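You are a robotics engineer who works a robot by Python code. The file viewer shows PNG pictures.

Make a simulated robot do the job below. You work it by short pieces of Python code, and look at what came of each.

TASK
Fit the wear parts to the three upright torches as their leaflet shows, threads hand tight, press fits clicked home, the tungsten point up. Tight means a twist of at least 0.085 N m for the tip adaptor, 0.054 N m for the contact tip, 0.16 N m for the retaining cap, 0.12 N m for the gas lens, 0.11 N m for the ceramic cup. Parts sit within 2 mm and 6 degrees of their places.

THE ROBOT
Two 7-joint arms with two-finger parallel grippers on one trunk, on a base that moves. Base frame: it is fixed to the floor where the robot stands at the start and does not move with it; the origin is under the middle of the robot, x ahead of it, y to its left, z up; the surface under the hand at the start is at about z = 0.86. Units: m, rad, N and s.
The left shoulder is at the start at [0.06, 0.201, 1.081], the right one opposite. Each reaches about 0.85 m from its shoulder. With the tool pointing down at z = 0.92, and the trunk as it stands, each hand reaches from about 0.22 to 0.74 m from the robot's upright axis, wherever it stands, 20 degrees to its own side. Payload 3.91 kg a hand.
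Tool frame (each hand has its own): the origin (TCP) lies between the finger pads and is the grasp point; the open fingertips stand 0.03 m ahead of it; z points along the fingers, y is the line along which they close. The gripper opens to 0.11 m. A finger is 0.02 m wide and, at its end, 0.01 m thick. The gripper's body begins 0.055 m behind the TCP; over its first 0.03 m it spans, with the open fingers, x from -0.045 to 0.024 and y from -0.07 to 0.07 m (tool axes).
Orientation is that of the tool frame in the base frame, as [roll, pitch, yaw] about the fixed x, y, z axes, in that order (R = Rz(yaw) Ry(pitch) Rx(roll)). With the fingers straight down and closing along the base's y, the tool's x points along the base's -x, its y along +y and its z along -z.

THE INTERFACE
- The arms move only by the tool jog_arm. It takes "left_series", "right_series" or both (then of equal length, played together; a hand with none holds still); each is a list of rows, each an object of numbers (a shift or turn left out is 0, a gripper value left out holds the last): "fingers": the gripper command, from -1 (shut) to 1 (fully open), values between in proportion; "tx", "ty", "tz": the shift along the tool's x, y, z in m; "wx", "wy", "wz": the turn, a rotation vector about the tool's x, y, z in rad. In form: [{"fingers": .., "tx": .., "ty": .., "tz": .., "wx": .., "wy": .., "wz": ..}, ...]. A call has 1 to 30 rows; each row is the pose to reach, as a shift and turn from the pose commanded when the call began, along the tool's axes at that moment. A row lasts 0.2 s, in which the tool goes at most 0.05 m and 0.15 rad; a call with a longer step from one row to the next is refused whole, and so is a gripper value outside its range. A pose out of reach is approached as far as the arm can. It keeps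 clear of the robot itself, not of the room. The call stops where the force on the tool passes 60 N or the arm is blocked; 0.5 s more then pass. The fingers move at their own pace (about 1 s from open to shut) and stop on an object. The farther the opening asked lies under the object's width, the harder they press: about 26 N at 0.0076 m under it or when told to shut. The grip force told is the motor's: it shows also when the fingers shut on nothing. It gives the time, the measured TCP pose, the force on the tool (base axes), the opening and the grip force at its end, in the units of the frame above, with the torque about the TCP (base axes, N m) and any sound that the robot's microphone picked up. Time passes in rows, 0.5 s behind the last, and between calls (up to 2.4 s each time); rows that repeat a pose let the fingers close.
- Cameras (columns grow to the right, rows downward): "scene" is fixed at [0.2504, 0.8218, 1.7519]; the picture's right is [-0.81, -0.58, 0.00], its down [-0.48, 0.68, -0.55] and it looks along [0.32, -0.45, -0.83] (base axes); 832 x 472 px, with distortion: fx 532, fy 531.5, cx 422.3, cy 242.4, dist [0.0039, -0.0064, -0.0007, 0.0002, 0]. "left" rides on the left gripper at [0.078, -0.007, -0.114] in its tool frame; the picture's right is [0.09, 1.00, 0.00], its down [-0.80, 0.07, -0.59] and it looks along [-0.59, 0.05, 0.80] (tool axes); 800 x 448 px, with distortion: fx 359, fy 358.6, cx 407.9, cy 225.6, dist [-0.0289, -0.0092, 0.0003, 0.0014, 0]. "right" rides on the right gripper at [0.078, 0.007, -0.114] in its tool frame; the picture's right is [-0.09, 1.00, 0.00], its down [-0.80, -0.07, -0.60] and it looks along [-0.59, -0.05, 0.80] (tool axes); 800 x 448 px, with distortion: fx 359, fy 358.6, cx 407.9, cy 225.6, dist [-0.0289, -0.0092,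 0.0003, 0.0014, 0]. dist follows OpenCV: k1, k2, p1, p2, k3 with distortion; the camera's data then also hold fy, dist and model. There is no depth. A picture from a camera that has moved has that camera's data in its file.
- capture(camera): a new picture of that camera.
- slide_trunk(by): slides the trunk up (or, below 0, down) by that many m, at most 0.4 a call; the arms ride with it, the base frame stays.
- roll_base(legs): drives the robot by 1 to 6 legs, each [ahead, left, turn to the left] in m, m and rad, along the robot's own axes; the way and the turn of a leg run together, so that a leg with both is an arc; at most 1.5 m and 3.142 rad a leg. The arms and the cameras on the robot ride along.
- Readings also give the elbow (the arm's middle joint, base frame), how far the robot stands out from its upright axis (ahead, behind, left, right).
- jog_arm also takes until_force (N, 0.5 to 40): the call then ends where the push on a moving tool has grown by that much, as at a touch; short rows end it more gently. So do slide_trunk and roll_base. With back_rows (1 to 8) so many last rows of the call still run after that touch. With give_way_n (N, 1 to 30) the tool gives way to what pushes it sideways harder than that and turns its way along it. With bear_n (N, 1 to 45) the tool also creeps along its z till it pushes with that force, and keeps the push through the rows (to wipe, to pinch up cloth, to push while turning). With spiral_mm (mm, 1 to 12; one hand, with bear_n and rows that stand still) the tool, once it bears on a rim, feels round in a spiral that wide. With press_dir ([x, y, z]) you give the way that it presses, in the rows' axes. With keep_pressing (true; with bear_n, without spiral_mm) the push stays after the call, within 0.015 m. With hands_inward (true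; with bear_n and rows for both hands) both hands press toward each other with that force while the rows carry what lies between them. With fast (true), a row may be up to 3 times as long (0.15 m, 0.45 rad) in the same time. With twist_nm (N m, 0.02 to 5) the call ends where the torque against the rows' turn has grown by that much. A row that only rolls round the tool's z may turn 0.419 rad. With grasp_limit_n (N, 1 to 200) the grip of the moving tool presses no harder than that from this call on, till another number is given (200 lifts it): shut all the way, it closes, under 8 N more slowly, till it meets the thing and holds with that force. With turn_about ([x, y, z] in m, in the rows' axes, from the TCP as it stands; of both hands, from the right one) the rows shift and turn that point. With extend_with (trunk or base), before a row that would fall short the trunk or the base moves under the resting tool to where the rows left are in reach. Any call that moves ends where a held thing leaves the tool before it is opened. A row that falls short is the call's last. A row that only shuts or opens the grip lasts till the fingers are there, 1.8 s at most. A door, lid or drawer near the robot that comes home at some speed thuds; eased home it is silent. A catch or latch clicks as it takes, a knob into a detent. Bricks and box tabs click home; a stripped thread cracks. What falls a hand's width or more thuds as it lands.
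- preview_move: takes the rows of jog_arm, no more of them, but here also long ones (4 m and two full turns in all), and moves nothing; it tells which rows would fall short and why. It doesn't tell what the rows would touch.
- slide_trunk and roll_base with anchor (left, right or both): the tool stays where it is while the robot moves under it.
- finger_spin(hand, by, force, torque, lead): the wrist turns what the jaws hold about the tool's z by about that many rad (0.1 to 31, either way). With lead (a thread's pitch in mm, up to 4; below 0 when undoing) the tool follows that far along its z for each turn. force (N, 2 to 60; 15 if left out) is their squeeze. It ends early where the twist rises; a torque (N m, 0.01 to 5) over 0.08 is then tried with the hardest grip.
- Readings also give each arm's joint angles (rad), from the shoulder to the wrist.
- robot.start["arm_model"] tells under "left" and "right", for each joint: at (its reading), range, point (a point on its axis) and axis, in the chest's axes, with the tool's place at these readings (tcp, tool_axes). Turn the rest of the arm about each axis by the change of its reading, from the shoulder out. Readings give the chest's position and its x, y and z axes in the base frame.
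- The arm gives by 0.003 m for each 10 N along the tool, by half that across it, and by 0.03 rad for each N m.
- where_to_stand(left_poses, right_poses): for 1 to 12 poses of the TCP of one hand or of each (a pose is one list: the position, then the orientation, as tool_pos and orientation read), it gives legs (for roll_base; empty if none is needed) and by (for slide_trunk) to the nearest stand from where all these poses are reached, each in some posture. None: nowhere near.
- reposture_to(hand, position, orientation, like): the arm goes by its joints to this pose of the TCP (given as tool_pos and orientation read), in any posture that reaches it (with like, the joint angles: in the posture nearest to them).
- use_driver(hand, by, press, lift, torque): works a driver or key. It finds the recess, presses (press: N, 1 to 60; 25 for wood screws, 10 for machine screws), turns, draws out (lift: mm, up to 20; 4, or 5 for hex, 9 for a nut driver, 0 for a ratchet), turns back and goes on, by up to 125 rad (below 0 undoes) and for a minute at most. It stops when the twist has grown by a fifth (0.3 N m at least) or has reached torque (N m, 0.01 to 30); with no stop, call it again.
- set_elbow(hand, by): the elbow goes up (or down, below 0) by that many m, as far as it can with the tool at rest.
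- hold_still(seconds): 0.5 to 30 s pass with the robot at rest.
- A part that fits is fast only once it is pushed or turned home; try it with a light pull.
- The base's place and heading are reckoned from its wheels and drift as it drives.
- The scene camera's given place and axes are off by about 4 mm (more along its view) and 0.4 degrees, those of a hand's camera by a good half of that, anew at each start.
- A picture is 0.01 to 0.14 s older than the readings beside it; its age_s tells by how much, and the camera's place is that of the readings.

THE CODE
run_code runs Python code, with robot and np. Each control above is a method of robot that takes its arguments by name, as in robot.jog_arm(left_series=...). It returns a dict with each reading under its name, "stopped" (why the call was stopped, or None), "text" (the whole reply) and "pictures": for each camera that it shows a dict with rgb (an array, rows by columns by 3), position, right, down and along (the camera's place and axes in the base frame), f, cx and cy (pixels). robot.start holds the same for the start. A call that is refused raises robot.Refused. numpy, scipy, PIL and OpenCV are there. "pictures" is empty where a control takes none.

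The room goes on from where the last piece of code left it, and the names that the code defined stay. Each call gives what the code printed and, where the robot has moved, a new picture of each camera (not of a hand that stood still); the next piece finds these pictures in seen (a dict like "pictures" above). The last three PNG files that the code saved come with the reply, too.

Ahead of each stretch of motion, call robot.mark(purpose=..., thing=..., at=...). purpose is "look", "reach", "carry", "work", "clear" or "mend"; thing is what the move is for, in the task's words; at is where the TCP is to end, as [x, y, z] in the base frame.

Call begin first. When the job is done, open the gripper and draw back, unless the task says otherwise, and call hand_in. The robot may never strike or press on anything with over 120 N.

Request:
begin()

```text
The code runs in /workdir/runs/start0.
time: 0.0
left_tool_pos: [0.2838, 0.343, 1.2386]
left_orientation: [3.139, -0.003, -3.14]
left_contact_force: [0.3, 0.0, 0.6]
left_torque: [0.03, -0.02, -0.03]
left_finger_gap: 0.1102
left_gripper_force: 0.1
left_joint angles: [0.407, -0.26, 0.262, 1.616, -0.283, 1.717, -0.202]
left_elbow: [-0.0203, 0.2801, 1.3974]
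right_tool_pos: [0.3768, 0.0238, 1.1777]
right_orientation: [3.141, -0.002, -3.141]
right_contact_force: [0.1, -0.6, 0.5]
right_torque: [0.02, 0.01, -0.03]
right_finger_gap: 0.11
right_gripper_force: 0.1
right_joint angles: [-0.768, 0.457, 0.026, 1.424, -0.255, 1.517, 0.84]
right_elbow: [0.1644, -0.207, 1.4018]
trunk travel left (down, up): [-0.525, 0.065]
robot x, y, heading: [-0.0, 0.0006, -0.001]
stands out: [0.429, 0.287, 0.414, 0.298]
chest position: [0.001, 0.0006, 1.0807]
chest axes: [[1.0, 0.0, -0.001], [0.0, 1.0, -0.0007], [0.001, 0.0007, 1.0]]
at 0 s; pictures: scene, right, left
```

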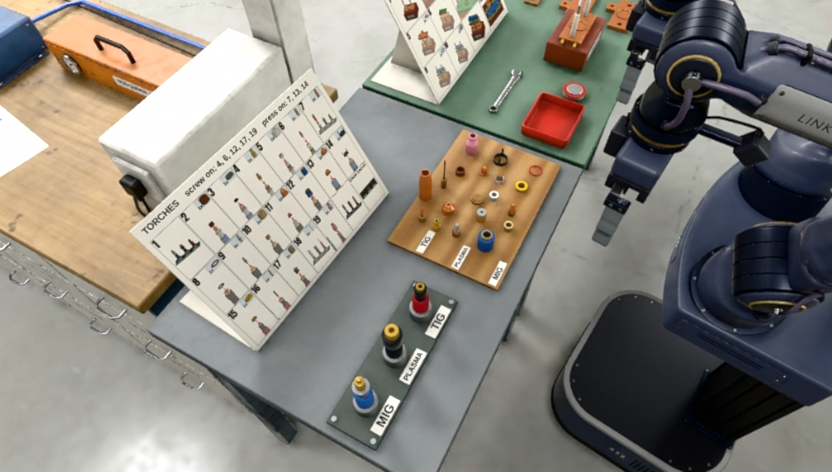

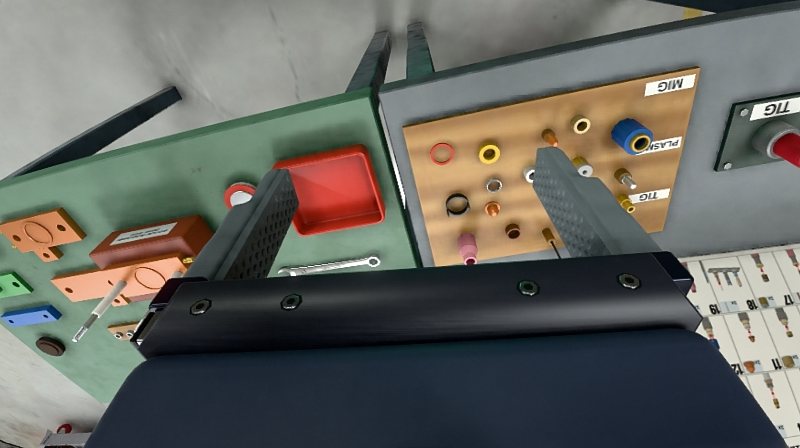

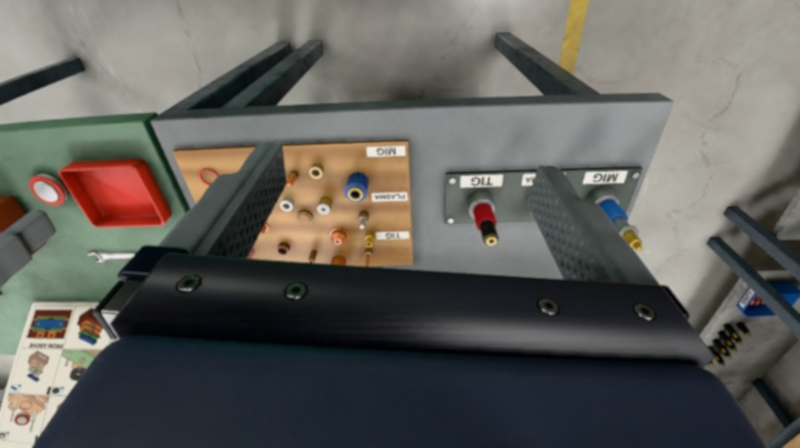

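```python
import cv2, os, json
from PIL import Image
print(robot.start.keys())
print(robot.start['arm_model'])
P=robot.start['pictures']
for k,v in P.items():
    print(k,{a:(b if a!='rgb' else b.shape) for a,b in v.items()})
def crop(rgb,x0,y0,x1,y1,s,name):
    im=Image.fromarray(rgb[y0:y1,x0:x1]).resize(((x1-x0)*s,(y1-y0)*s),Image.LANCZOS); im.save(name)
crop(P['scene']['rgb'],120,55,400,360,4,'a.png')
crop(P['scene']['rgb'],375,115,575,300,6,'b.png')
crop(P['scene']['rgb'],310,270,480,460,6,'c.png')
print(os.listdir('.'))
```

```text
dict_keys(['stopped', 'text', 'time', 'left_tool_pos', 'left_orientation', 'left_contact_force', 'left_torque', 'left_finger_gap', 'left_gripper_force', 'left_joint angles', 'left_elbow', 'right_tool_pos', 'right_orientation', 'right_contact_force', 'right_torque', 'right_finger_gap', 'right_gripper_force', 'right_joint angles', 'right_elbow', 'trunk travel left (down, up)', 'robot x, y, heading', 'stands out', 'chest position', 'chest axes', 'pictures', 'arm_model'])
{'left': {'at': [0.40736, -0.25953, 0.26145, 1.61548, -0.28257, 1.71671, -0.20228], 'range': [[-2.25147, 2.25147], [-1.46608, 2.05949], [-2.56563, 2.56563], [0.03491, 2.6529], [-2.86234, 2.86234], [-2.00713, 2.00713], [-3.00197, 3.00197]], 'point': [[0.0591, 0.1455, -0.1508], [0.0589, 0.2006, 0.0004], [0.0349, 0.2245, 0.096], [-0.0211, 0.2801, 0.3191], [0.0757, 0.2999, 0.3337], [0.2813, 0.3421, 0.3647], [0.2813, 0.3422, 0.2947]], 'axis': [[-0.0009, 0.3422, 0.9396], [-0.3959, 0.8627, -0.3146], [0.2366, -0.2352, -0.9427], [-0.1531, 0.9491, -0.2752], [-0.9691, -0.1987, -0.1463], [-0.201, 0.9796, 0.0007], [-0.0008, -0.0009, 1.0]], 'slides': [False, False, False, False, False, False, False], 'tcp': [0.2815, 0.3423, 0.1597], 'tool_axes': [[-1.0, 0.0, -0.0008], [0.0, 1.0, 0.0009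], [0.0008, 0.0009, -1.0]]}, 'right': {'at': [-0.76742, 0.45693, 0.02688, 1.42506, -0.25517, 1.51652, 0.84003], 'range': [[-2.25147, 2.25147], [-1.46608, 2.05949], [-2.56563, 2.56563], [0.03491, 2.6529], [-2.86234, 2.86234], [-2.00713, 2.00713], [-3.00197, 3.00197]], 'point': [[0.0591, -0.1469, -0.151], [0.0589, -0.2022, 0.0001], [0.091, -0.2043, 0.0963], [0.1659, -0.2092, 0.3207], [0.2325, -0.1349, 0.3154], [0.3739, 0.0228, 0.3041], [0.3739, 0.0229, 0.2341]], 'axis': [[0.0009, 0.3436, -0.9391], [-0.6945, 0.6759, 0.2466], [0.3166, -0.0207, 0.9483], [-0.7117, 0.6558, 0.2519], [0.6665, 0.7436, -0.0531], [-0.7447, 0.6674, -0.0002], [0.0009, 0.0008, -1.0]], 'slides': [False, False, False, False, False, False, False], 'tcp': [0.3741, 0.023, 0.0991], 'tool_axes': [[-1.0, -0.0001, -0.0009], [-0.0001, 1.0, 0.0008], [0.0009, 0.0008, -1.0]]}}
scene {'position': array([0.2504, 0.8218, 1.7519]), 'right': array([-0.8141, -0.5807,  0.    ]), 'down': array([-0.4846,  0.6794, -0.551 ]), 'along': array([ 0.32  , -0.4486, -0.8345]), 'f': 532.0, 'cx': 422.3, 'cy': 242.4, 'fy': 531.5, 'dist': array([ 0.0039, -0.0064, -0.0007,  0.0002,  0.    ]), 'model': 'radial', 'age_s': 0.041, 'rgb': (472, 832, 3)}
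right {'position': array([0.3   , 0.0311, 1.2925]), 'right': array([8.91e-02, 9.96e-01, 2.00e-04]), 'down': array([ 0.8017, -0.0718,  0.5934]), 'along': array([ 0.591 , -0.0527, -0.8049]), 'f': 359.0, 'cx': 407.9, 'cy': 225.6, 'fy': 358.6, 'dist': array([-0.0289, -0.0092,  0.0003,  0.0014,  0.    ]), 'model': 'radial', 'age_s': 0.044, 'rgb': (448, 800, 3)}
left {'position': array([0.2065, 0.3376, 1.3537]), 'right': array([-8.790e-02,  9.961e-01,  7.000e-04]), 'down': array([0.8016, 0.0703, 0.5938]), 'along': array([ 0.5914,  0.0528, -0.8046]), 'f': 359.0, 'cx': 407.9, 'cy': 225.6, 'fy': 358.6, 'dist': array([-0.0289, -0.0092,  0.0003,  0.0014,  0.    ]), 'model': 'radial', 'age_s': 0.034, 'rgb': (448, 800, 3)}
['now.json', '.link', '.new', 'a.png', '.mark', 'c.png', '.shown', 'printed.txt', 'pics', 'b.png']
at 0 s; pictures: a.png, b.png, c.png
```

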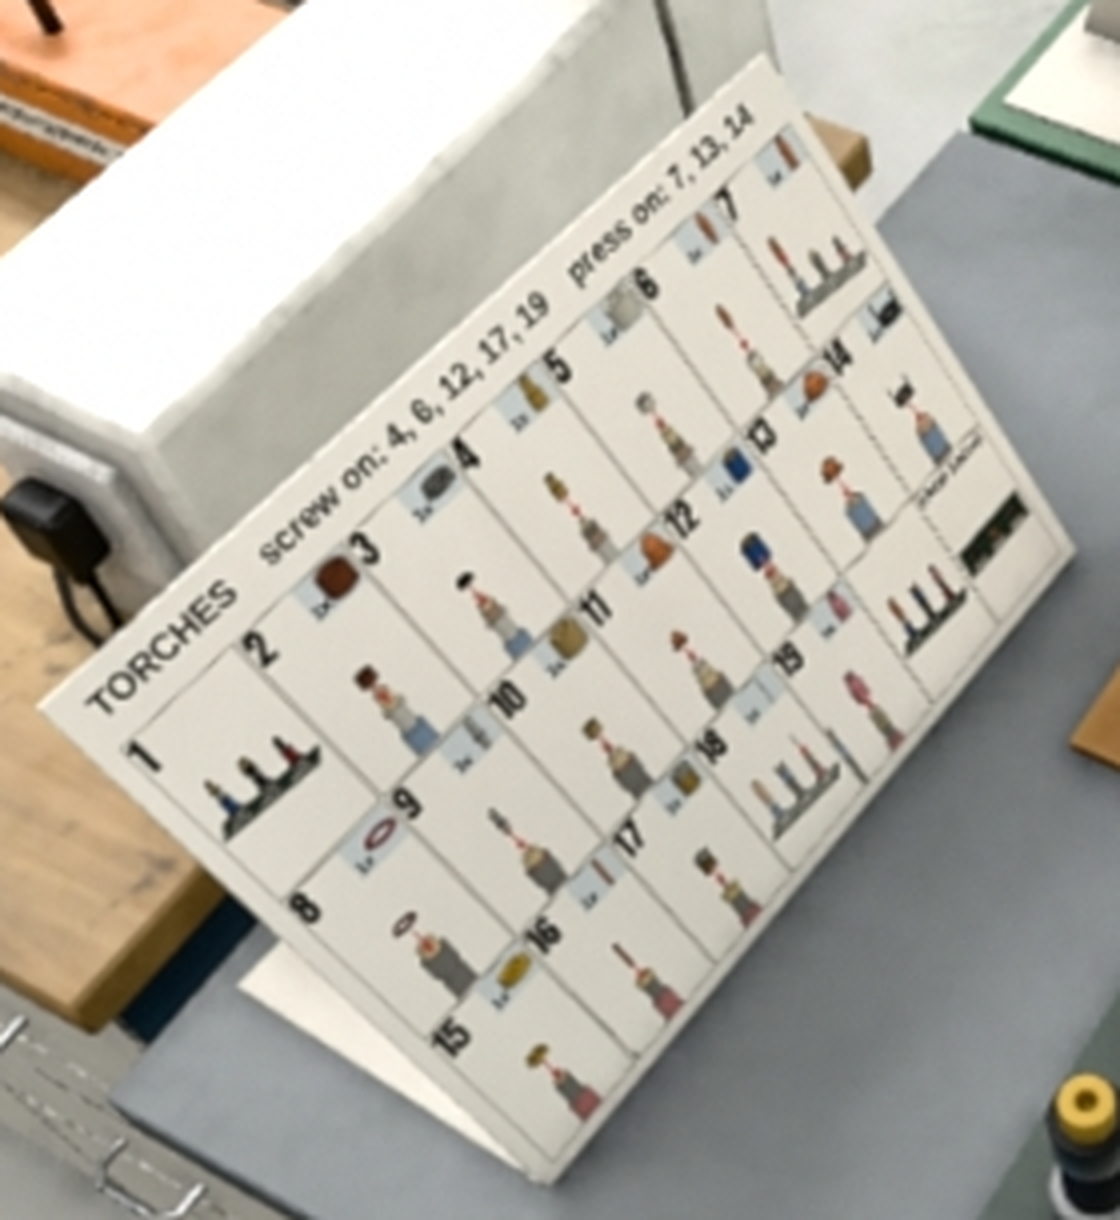

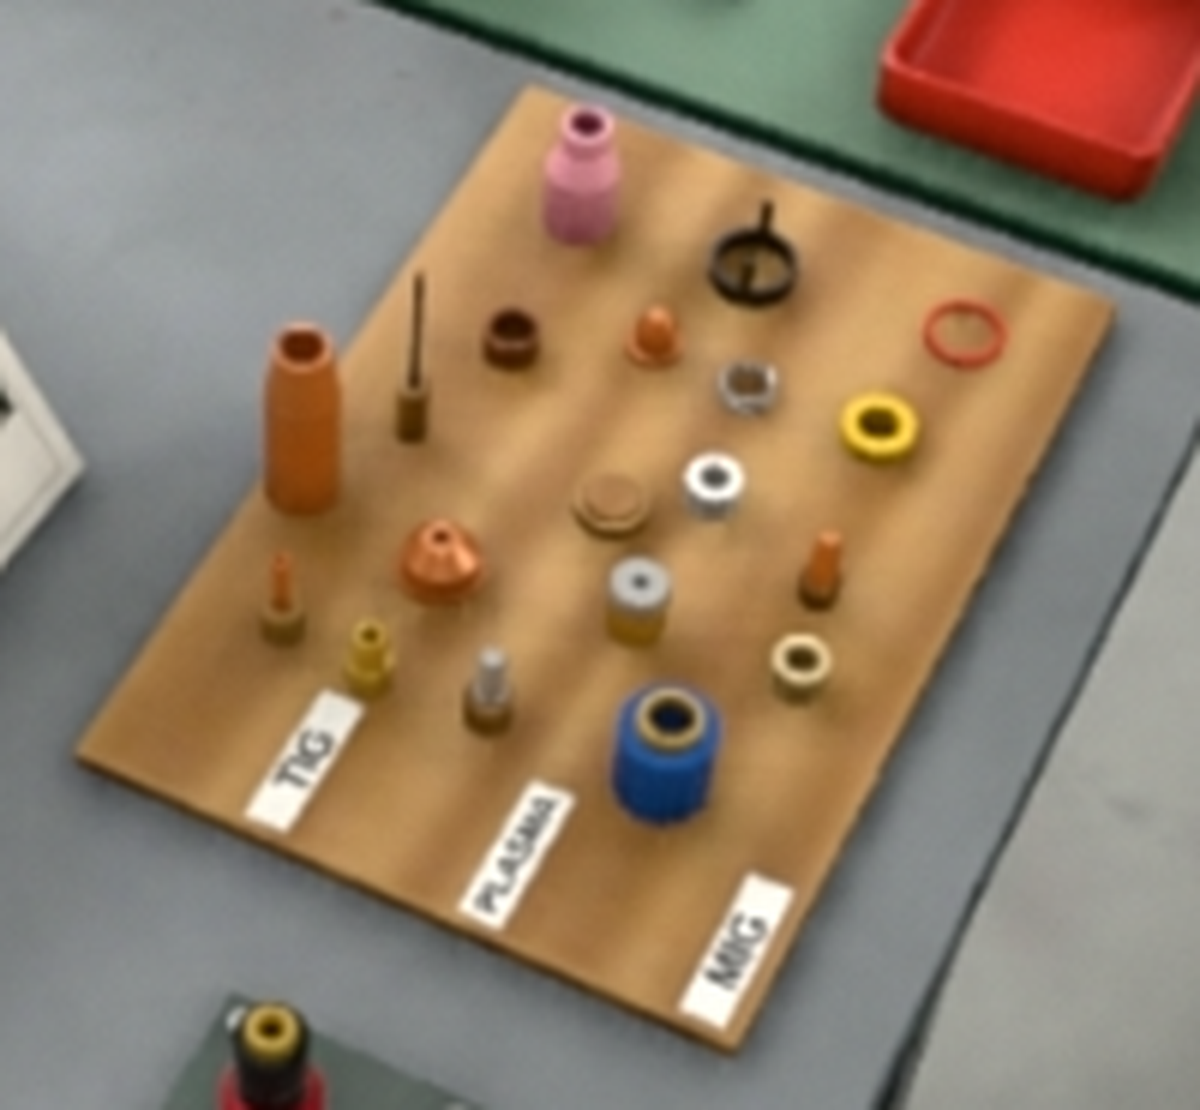

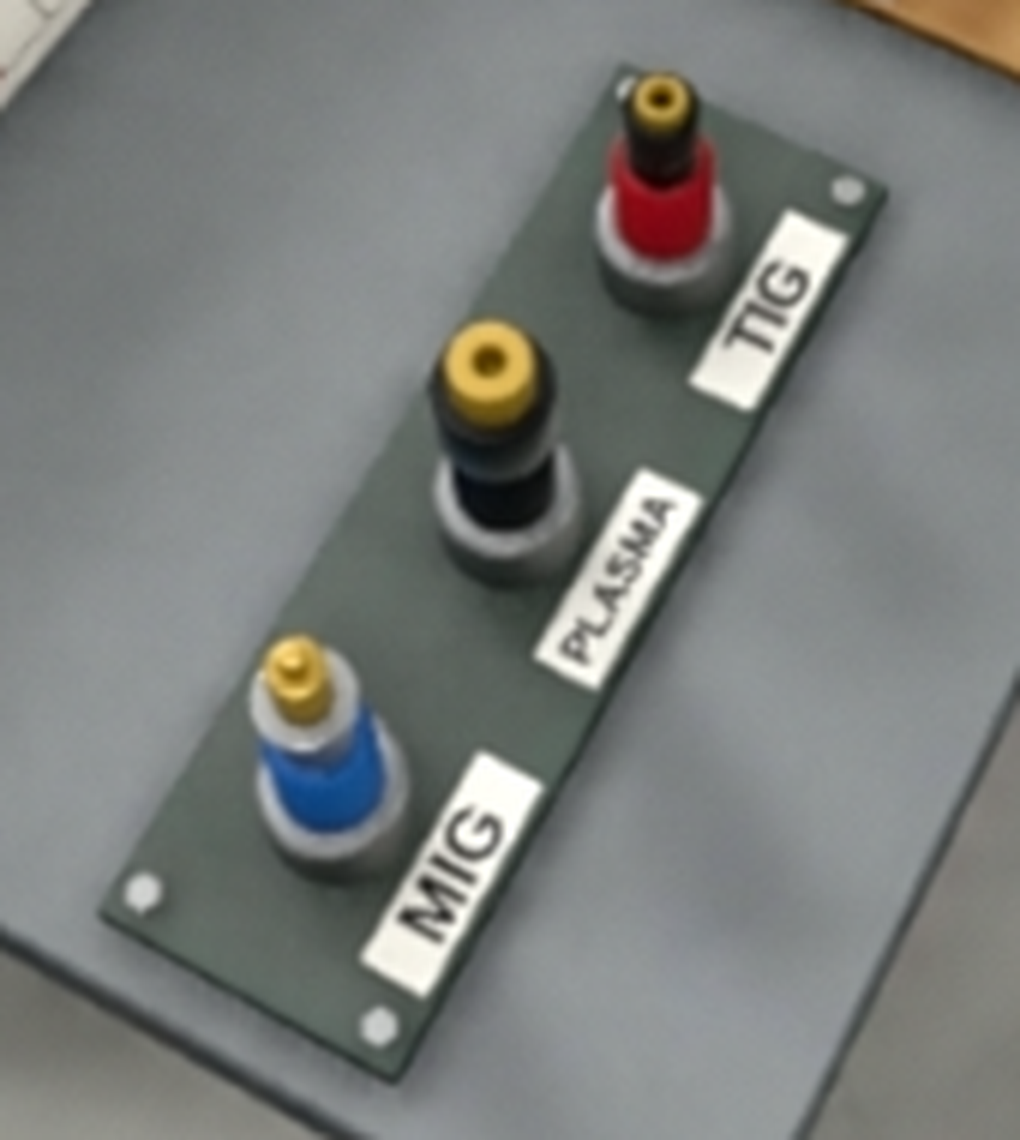

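```python
from scipy.spatial.transform import Rotation as Rot
def Kd(p): return np.array([[p['f'],0,p['cx']],[0,p.get('fy',p['f']),p['cy']],[0,0,1.]]), np.array(p['dist'],float)
def Rc(p):
    M=np.array([p['right'],p['down'],p['along']],float).T
    u,s,vt=np.linalg.svd(M); return u@vt
def ray(p,u,v):
    K,d=Kd(p); x=cv2.undistortPoints(np.array([[[u,v]]],float),K,d)[0,0]
    r=Rc(p)@np.array([x[0],x[1],1.]); return r/np.linalg.norm(r)
def onz(p,u,v,z):
    r=ray(p,u,v); o=np.array(p['position']); return o+r*(z-o[2])/r[2]
def proj(p,X):
    K,d=Kd(p); X=np.atleast_2d(np.array(X,float)); Xc=(X-np.array(p['position']))@Rc(p)
    return cv2.projectPoints(Xc.reshape(-1,1,3),np.zeros(3),np.zeros(3),K,d)[0].reshape(-1,2)
def tri(obs):
    A=np.zeros((3,3));b=np.zeros(3)
    for p,u,v in obs:
        r=ray(p,u,v);M=np.eye(3)-np.outer(r,r);A+=M;b+=M@np.array(p['position'])
    X=np.linalg.solve(A,b)
    return X,[np.round(proj(p,X)[0]-[u,v],1) for p,u,v in obs]
caps=[robot.capture(camera='scene') for i in range(8)]
print(caps[0].keys())
ims=[c['pictures']['scene']['rgb'].astype(float) for c in caps]
print(np.std(np.array(ims),axis=0).mean())
avg=np.mean(ims,axis=0)
src=np.float32([[120+38/4,55+707/4],[120+762/4,55+52/4],[120+1075/4,55+550/4],[120+548/4,55+1185/4]])-0.5
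W,H=1800,1050
M=cv2.getPerspectiveTransform(src,np.float32([[0,0],[W,0],[W,H],[0,H]]))
Image.fromarray(cv2.warpPerspective(avg.clip(0,255).astype(np.uint8),M,(W,H),flags=cv2.INTER_CUBIC)).save('a.png')
crop(P['right']['rgb'],390,50,720,280,5,'b.png')
crop(P['left']['rgb'],160,125,680,280,3,'c.png')
```

```text
dict_keys(['stopped', 'text', 'taken', 'pictures'])
0.7374702311848439
at 0 s; pictures: a.png, b.png, c.png
```

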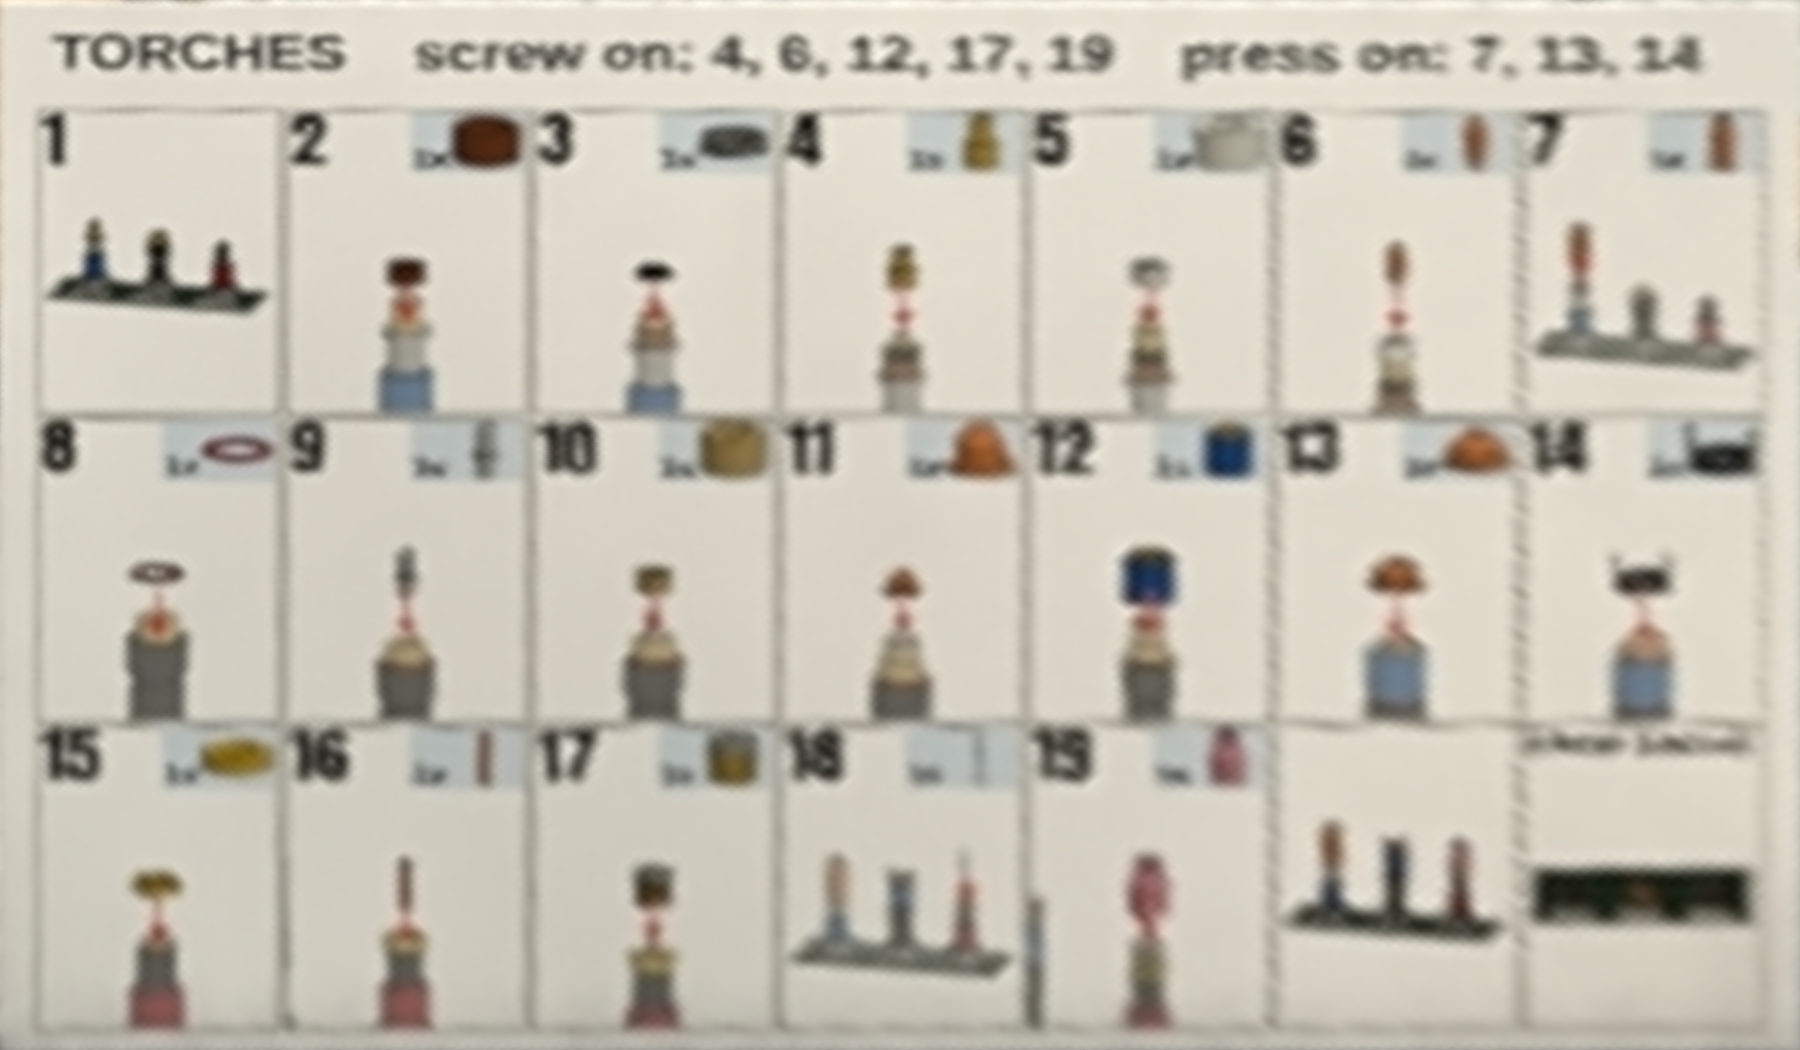

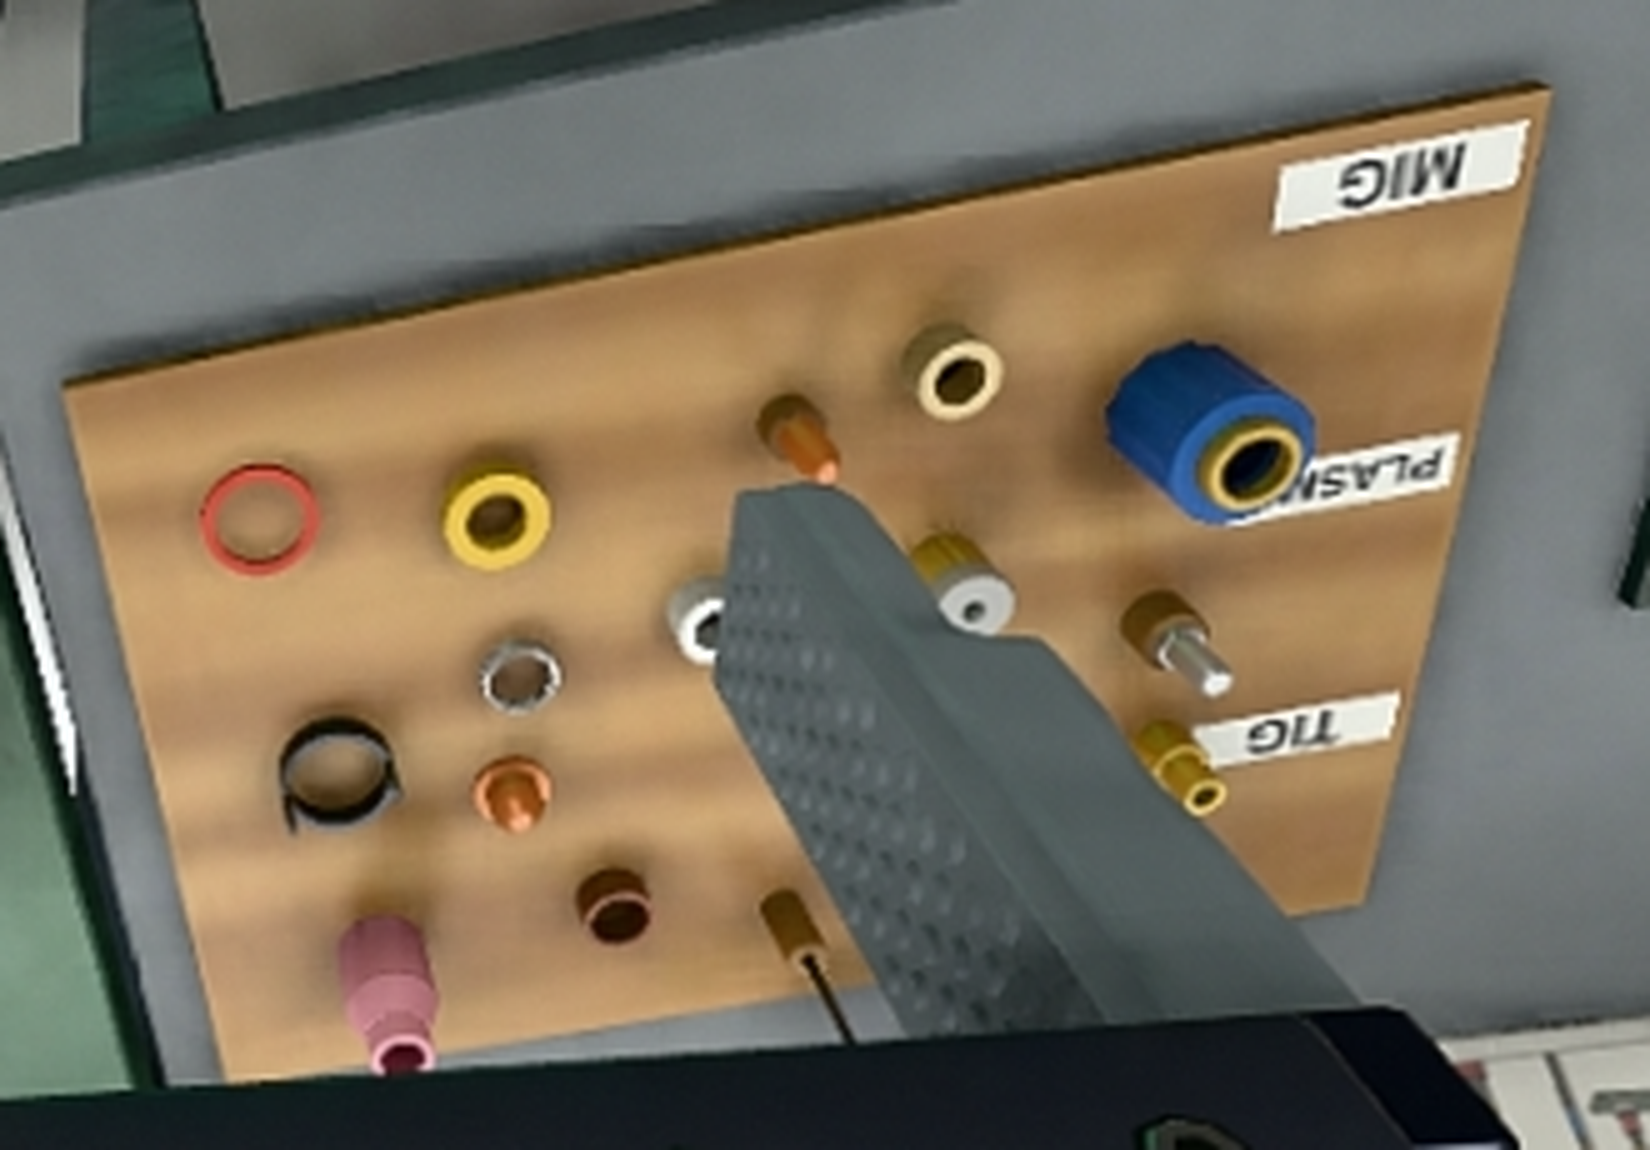

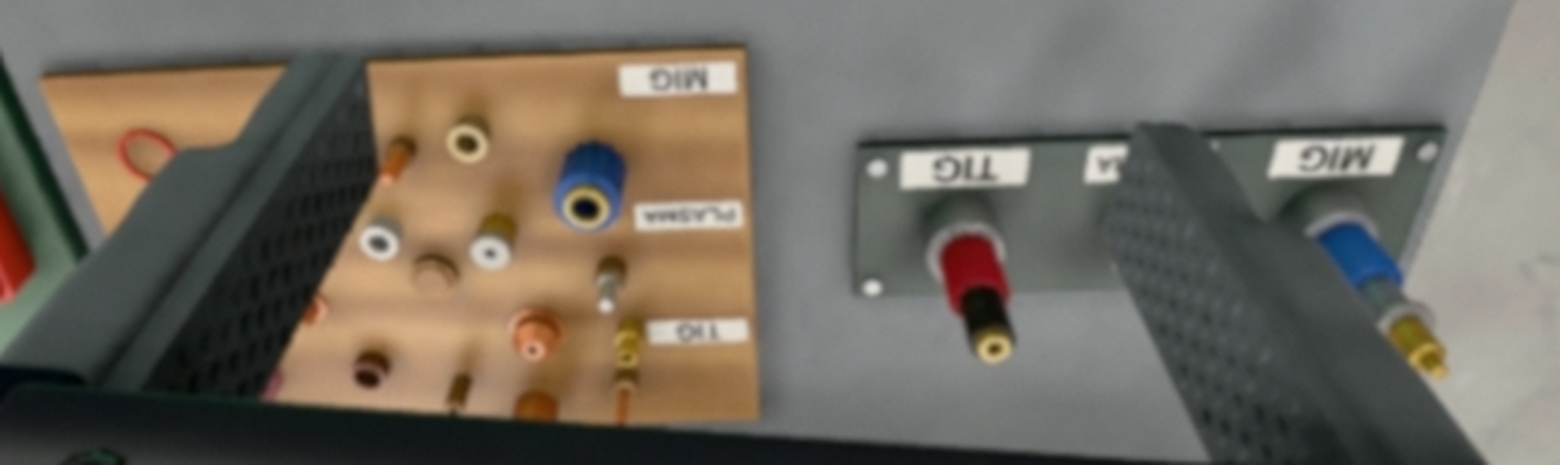

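```python
S,R0,L0=P['scene'],P['right'],P['left']
def s_(x,y): return (S,375+x/6-.5,115+y/6-.5)
def sc_(x,y): return (S,310+x/6-.5,270+y/6-.5)
def r_(x,y): return (R0,390+x/5-.5,50+y/5-.5)
def l_(x,y): return (L0,160+x/3-.5,125+y/3-.5)
O={'c1':[s_(1115,303),r_(65,385),l_(42,76)],'c2':[s_(735,1043),r_(1550,92),l_(745,48)],'c3':[s_(78,752),r_(1365,905),l_(760,418)],
'oring':[s_(964,333),r_(260,519),l_(148,155)],'yellow':[s_(879,422),r_(496,520)],'spring':[s_(748,380),r_(520,679)],'standoff':[s_(753,265),r_(338,775)],
'pnozzle':[s_(657,315),r_(518,818)],'brown':[s_(511,325),r_(617,914),l_(369,375)],'pink':[s_(588,122),r_(402,1055)],'white':[s_(714,477),r_(712,628),l_(379,242)],
'ctip':[s_(830,538),r_(826,472),l_(388,175)],'swirl':[s_(801,658),r_(960,377),l_(467,143)],'lens':[s_(639,581),r_(974,609),l_(490,252)],
'cap':[s_(672,716),r_(1254,465),l_(585,207)],'electrode':[s_(491,657),r_(1215,683),l_(607,303)],'adaptor':[s_(370,634),r_(1205,796),l_(628,355)],
'tholder':[s_(413,388),r_(810,960)],'disc':[s_(611,495),l_(433,273)],'shield':[s_(441,537),l_(535,349)],
'TIG':[sc_(661,98),l_(994,347)],'MIG':[sc_(292,660),l_(1437,368)],'b1':[sc_(847,189),l_(877,168)],'b2':[sc_(379,1026),l_(1428,151)]}
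X0={}
for k,o in O.items():
    X,e=tri(o);X0[k]=X;print(k,np.round(X,4),e)
print(onz(*sc_(489,360),0.955))
for k,xy in {'mnoz':(305,495),'collet':(283,630),'leaf1':(80,465)}.items(): print(k,onz(*s_(*xy),0.868))
for uv in [(257,351),(389,192)]: print(onz(S,*uv,0.86))
```

```text
c1 [0.4581 0.0101 0.8705] [array([-0. ,  1.4]), array([-0.3, -1.5]), array([-1.5,  2.6])]
c2 [0.415  0.3528 0.8694] [array([-1. ,  0.8]), array([ 2.1, -3.4]), array([-2.4,  1.9])]
c3 [0.6502 0.3837 0.8694] [array([-0.8, -0. ]), array([ 1.1, -1.9]), array([-1.3,  0.8])]
oring [0.4961 0.0559 0.8735] [array([-0.1,  0.8]), array([-0.2, -1.5]), array([-0.9,  2. ])]
yellow [0.4996 0.114  0.8813] [array([-0.1, -0.1]), array([ 0. , -0.3])]
spring [0.5474 0.1227 0.8792] [array([-0., -0.]), array([ 0., -0.])]
standoff [0.5741 0.0744 0.8789] [array([0.1, 0.1]), array([-0. ,  0.2])]
pnozzle [0.5865 0.1224 0.8878] [array([0., 0.]), array([-0. ,  0.1])]
brown [0.6275 0.1544 0.8808] [array([0. , 1.3]), array([ 0.1, -0.2]), array([-1.2,  1.3])]
pink [0.6413 0.0867 0.9214] [array([0.2, 0.4]), array([-0.2,  0.7])]
white [0.5332 0.1711 0.8815] [array([-0.3,  0.7]), array([ 0.3, -1.4]), array([-1.3,  1.4])]
ctip [0.4815 0.1862 0.9013] [array([-0.4,  0.9]), array([ 0.4, -2.5]), array([-1.6,  2.3])]
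swirl [0.469  0.2218 0.8836] [array([-0.4,  0.7]), array([ 0.6, -1.7]), array([-1.4,  1.4])]
lens [0.5267 0.2322 0.893 ] [array([-0.3,  0.6]), array([ 0.3, -1.5]), array([-1.1,  1.4])]
cap [0.4851 0.2826 0.9086] [array([-0.6,  0.5]), array([ 0.9, -1.8]), array([-1.5,  1.2])]
electrode [0.547  0.2932 0.9027] [array([-0.5,  0.6]), array([ 0.8, -1.9]), array([-1.5,  1.4])]
adaptor [0.5867 0.3046 0.8962] [array([-0.5,  0.6]), array([ 0.6, -1.7]), array([-1.4,  1.4])]
tholder [0.636  0.2063 0.896 ] [array([-0.3, -0.5]), array([ 0.2, -0.8])]
disc [0.5578 0.1952 0.874 ] [array([0.4, 1.9]), array([-1.5,  2. ])]
shield [0.591  0.2536 0.8901] [array([0.2, 1. ]), array([-0.8,  1. ])]
TIG [0.5016 0.4768 0.9733] [array([0.2, 0.4]), array([-0.3,  0.4])]
MIG [0.4771 0.6646 0.997 ] [array([-0. , -0.1]), array([ 0.1, -0.1])]
b1 [0.4674 0.4271 0.8774] [array([0.3, 0.5]), array([-0.3,  0.6])]
b2 [0.4316 0.7031 0.8768] [array([-0., -0.]), array([ 0., -0.])]
[0.49895713 0.56067257 0.955     ]
mnoz [0.65082301 0.24942703 0.868     ]
collet [0.62306416 0.30159572 0.868     ]
leaf1 [0.72345552 0.28466473 0.868     ]
[0.69665978 0.70008505 0.86      ]
[0.72570194 0.27835123 0.86      ]
at 0 s; pictures: none, as the robot has not moved
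```

```python
print('table corners',onz(L0,672,99,0.862),onz(L0,152,117,0.862),onz(S,582,168,0.862),onz(S,148,331,0.862))
print('leg feet',onz(L0,503,36,0),onz(L0,315,42,0),onz(L0,285,44,0),onz(R0,416,24,0),onz(S,507,343,0),onz(S,290,443,0))
for z in (0.2,0.3):
    print('base',z,[np.round(onz(S,*uv,z),3) for uv in [(556,385),(575,345),(600,302),(630,292),(570,430),(610,468)]])
def height(p,u,v,xy):
    r=ray(p,u,v);o=np.array(p['position']);t=np.dot(np.array(xy)-o[:2],r[:2])/np.dot(r[:2],r[:2]);return o+t*r
print('tung',height(*s_(420,273),X0['tholder'][:2]))
print('mnoz',height(*s_(301,345),onz(*s_(304,485),0.87)[:2]))
print('collet',height(*s_(281,557),onz(*s_(283,628),0.87)[:2]))
print('leaf top',[height(S,u,v,xy) for (u,v),xy in [((129,231),(0.80,0.713)),((310,68),(0.83,0.29))]])
def dn(yaw): return [np.pi,0,np.pi+yaw]
poses=[[0.641,0.087,0.93]+dn(0),[0.651,0.25,1.02]+dn(0),[0.496,0.056,0.90]+dn(0),[0.477,0.665,1.13]+dn(0),[0.477,0.665,1.0]+dn(0),[0.5,0.477,0.99]+dn(0)]
print(robot.where_to_stand(right_poses=poses)['text'])
```

```text
table corners [0.32022852 0.71224079 0.862     ] [ 0.40863937 -0.0090222   0.862     ] [ 0.41902042 -0.0214538   0.862     ] [0.88326461 0.78740504 0.862     ]
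leg feet [0.37455208 0.67725647 0.        ] [0.44875348 0.03949786 0.        ] [ 0.46301823 -0.06447632  0.        ] [0.45550786 0.04282997 0.        ] [ 4.34461683e-01  5.22102743e-02 -2.22044605e-16] [0.82090264 0.74182016 0.        ]
base 0.2 [array([0.227, 0.171, 0.2  ]), array([0.239, 0.023, 0.2  ]), array([ 0.24 , -0.159,  0.2  ]), array([ 0.175, -0.25 ,  0.2  ]), array([0.134, 0.264, 0.2  ]), array([-0.001,  0.292,  0.2  ])]
base 0.3 [array([0.229, 0.213, 0.3  ]), array([0.239, 0.075, 0.3  ]), array([ 0.24 , -0.095,  0.3  ]), array([ 0.18 , -0.181,  0.3  ]), array([0.142, 0.3  , 0.3  ]), array([0.015, 0.326, 0.3  ])]
tung [0.63523433 0.20575283 0.95359133]
mnoz [0.65387659 0.2480477  0.94443407]
collet [0.62321482 0.30245026 0.90996801]
leaf top [array([0.80141059, 0.72068697, 1.16988773]), array([0.85113881, 0.31505999, 1.14806097])]
legs: [[0.075, 0.525, 0.0], [0.0, 0.0, 0.262]]
by: 0.0
at 0 s; pictures: scene
```

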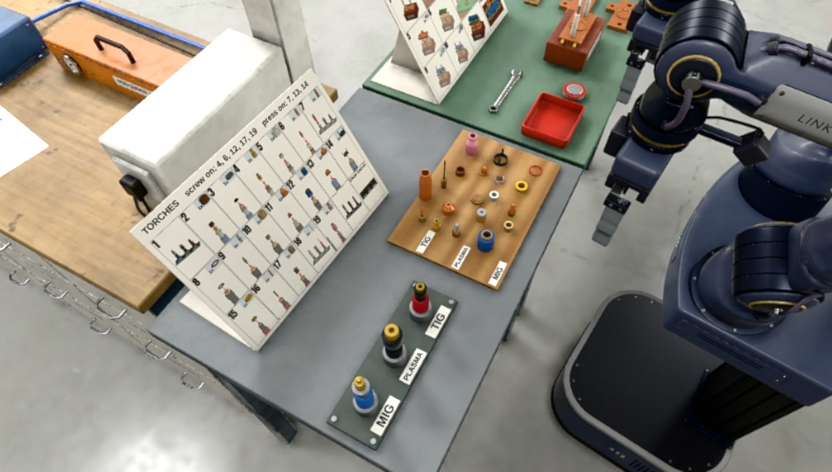

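```python
robot.mark(purpose='reach',thing='stand in front of the wear parts and torches',at=[0.425,0.588,1.178])
r=robot.roll_base(legs=[[0.105,0.48,0.2]])
print(r['text'])
```

```text
time: 3.2
left_tool_pos: [0.2609, 0.885, 1.2399]
left_orientation: [-3.139, -0.002, -2.923]
left_contact_force: [0.9, 0.4, -1.0]
left_torque: [0.02, -0.01, 0.0]
left_finger_gap: 0.1102
left_gripper_force: 0.0
left_joint angles: [0.407, -0.258, 0.262, 1.614, -0.283, 1.717, -0.202]
left_elbow: [-0.0241, 0.7569, 1.4007]
right_tool_pos: [0.4201, 0.5925, 1.1789]
right_orientation: [-3.141, 0.0, -2.926]
right_contact_force: [-0.6, -0.6, -0.5]
right_torque: [-0.02, -0.02, 0.0]
right_finger_gap: 0.11
right_gripper_force: 0.0
right_joint angles: [-0.766, 0.459, 0.026, 1.422, -0.255, 1.518, 0.84]
right_elbow: [0.27, 0.3194, 1.3999]
trunk travel left (down, up): [-0.525, 0.065]
robot x, y, heading: [0.0571, 0.4853, 0.215]
stands out: [0.43, 0.287, 0.414, 0.298]
chest position: [0.0571, 0.4882, 1.0808]
chest axes: [[0.9765, 0.2153, -0.0011], [-0.2153, 0.9765, -0.0009], [0.0008, 0.0011, 1.0]]
at 3 s; pictures: scene, right, left
```

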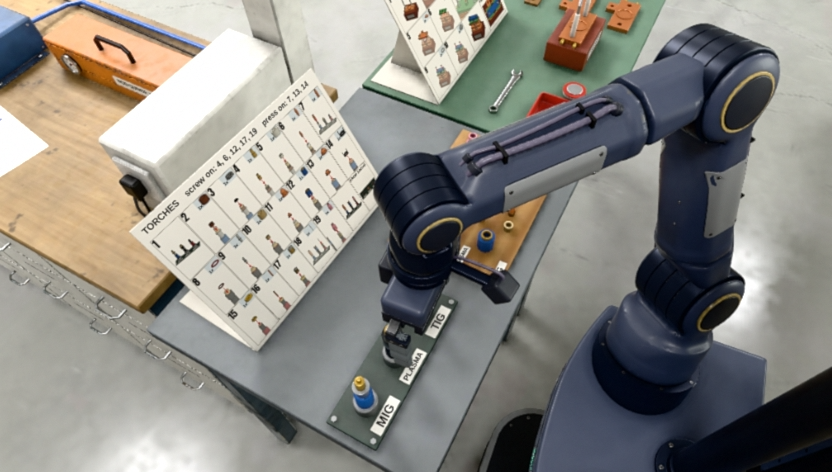

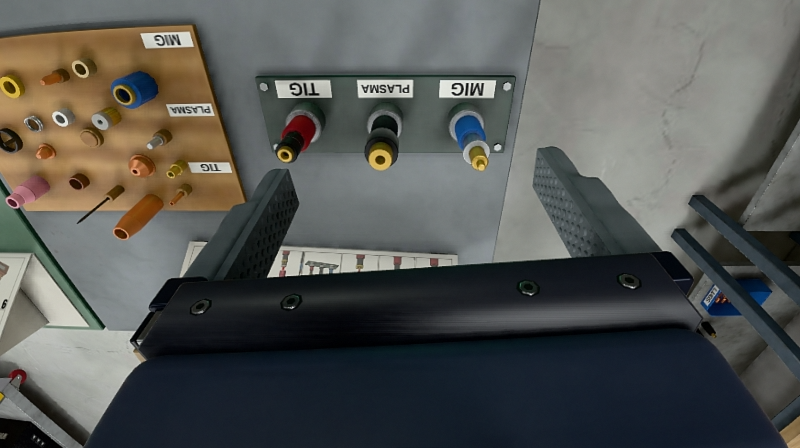

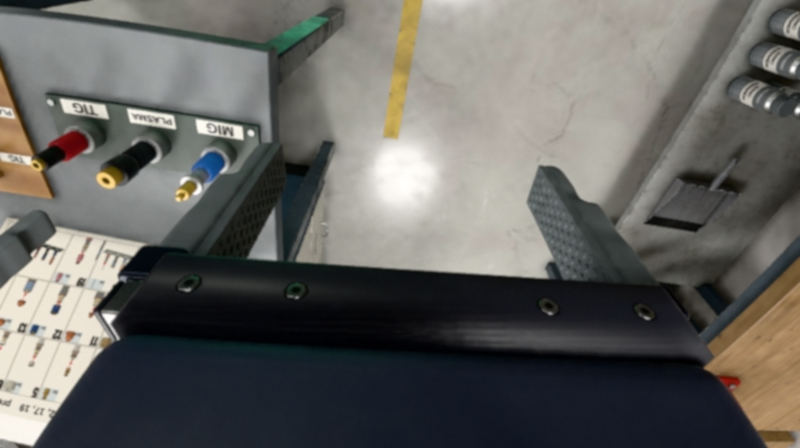

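```python
import pickle, time
LOG={}
def cap(cam,n=4,name=None):
    cs=[robot.capture(camera=cam)['pictures'][cam] for i in range(n)]
    p=dict(cs[-1]); p['rgb']=np.mean([c['rgb'].astype(np.float32) for c in cs],axis=0).round().clip(0,255).astype(np.uint8)
    if name: LOG[name]=p
    return p
from PIL import ImageDraw
def zoom(p,x0,y0,x1,y1,s,name,step=10,polys=(),gamma=1.0):
    x0,y0,x1,y1=int(x0),int(y0),int(x1),int(y1)
    a=p['rgb'] if isinstance(p,dict) else p
    if gamma!=1: a=(255*(a/255.)**gamma).astype(np.uint8)
    im=Image.fromarray(a).crop((x0,y0,x1,y1)).resize(((x1-x0)*s,(y1-y0)*s),Image.BICUBIC)
    d=ImageDraw.Draw(im)
    for u in range(-(-x0//step)*step,x1,step):
        X=(u-x0+.5)*s; d.line([X,0,X,6],fill=(0,255,0)); d.text((X+2,6),str(u),fill=(0,255,0))
    for v in range(-(-y0//step)*step,y1,step):
        Y=(v-y0+.5)*s; d.line([0,Y,6,Y],fill=(0,255,0)); d.text((8,Y-5),str(v),fill=(0,255,0))
    for q in polys:
        q=np.atleast_2d(q); Q=(q-[x0,y0]+.5)*s
        for x,y in Q: d.ellipse([x-1,y-1,x+1,y+1],fill=(0,255,255))
    if name: im.save(name)
    return im
R1=cap('right',6,'R1');L1=cap('left',6,'L1')
LOG['R0']=R0;LOG['L0']=L0;LOG['S']=S
print({k:v for k,v in R1.items() if k!='rgb'})
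print({k:v for k,v in r['pictures']['right'].items() if k!='rgb'})
zoom(R1,250,65,525,185,6,'a.png',20)
zoom(R1,0,20,250,245,6,'b.png',20)
zoom(L1,20,85,270,215,6,'c.png',20)
```

```text
{'position': array([0.3419, 0.5821, 1.2922]), 'right': array([-0.1291,  0.9917, -0.0015]), 'down': array([0.7981, 0.1048, 0.5934]), 'along': array([ 0.5886,  0.0755, -0.8049]), 'f': 359.0, 'cx': 407.9, 'cy': 225.6, 'fy': 358.6, 'dist': array([-0.0289, -0.0092,  0.0003,  0.0014,  0.    ]), 'model': 'radial', 'age_s': 0.026}
Traceback (most recent call last):
  File "code6", line 28, in <module>
    print({k:v for k,v in r['pictures']['right'].items() if k!='rgb'})
                          ~~~~~~~~~~~~~^^^^^^^^^
KeyError: 'right'
at 3 s; pictures: none, as the robot has not moved
```

```python
zoom(R1,250,65,525,185,6,'a.png',20)
zoom(R1,0,20,250,245,6,'b.png',20)
zoom(L1,20,85,270,215,6,'c.png',20)
print(seen['right']['position'],seen['right']['along'])
```

```text
[0.3419 0.5821 1.2922] [ 0.5886  0.0755 -0.8049]
at 3 s; pictures: a.png, b.png, c.png
```

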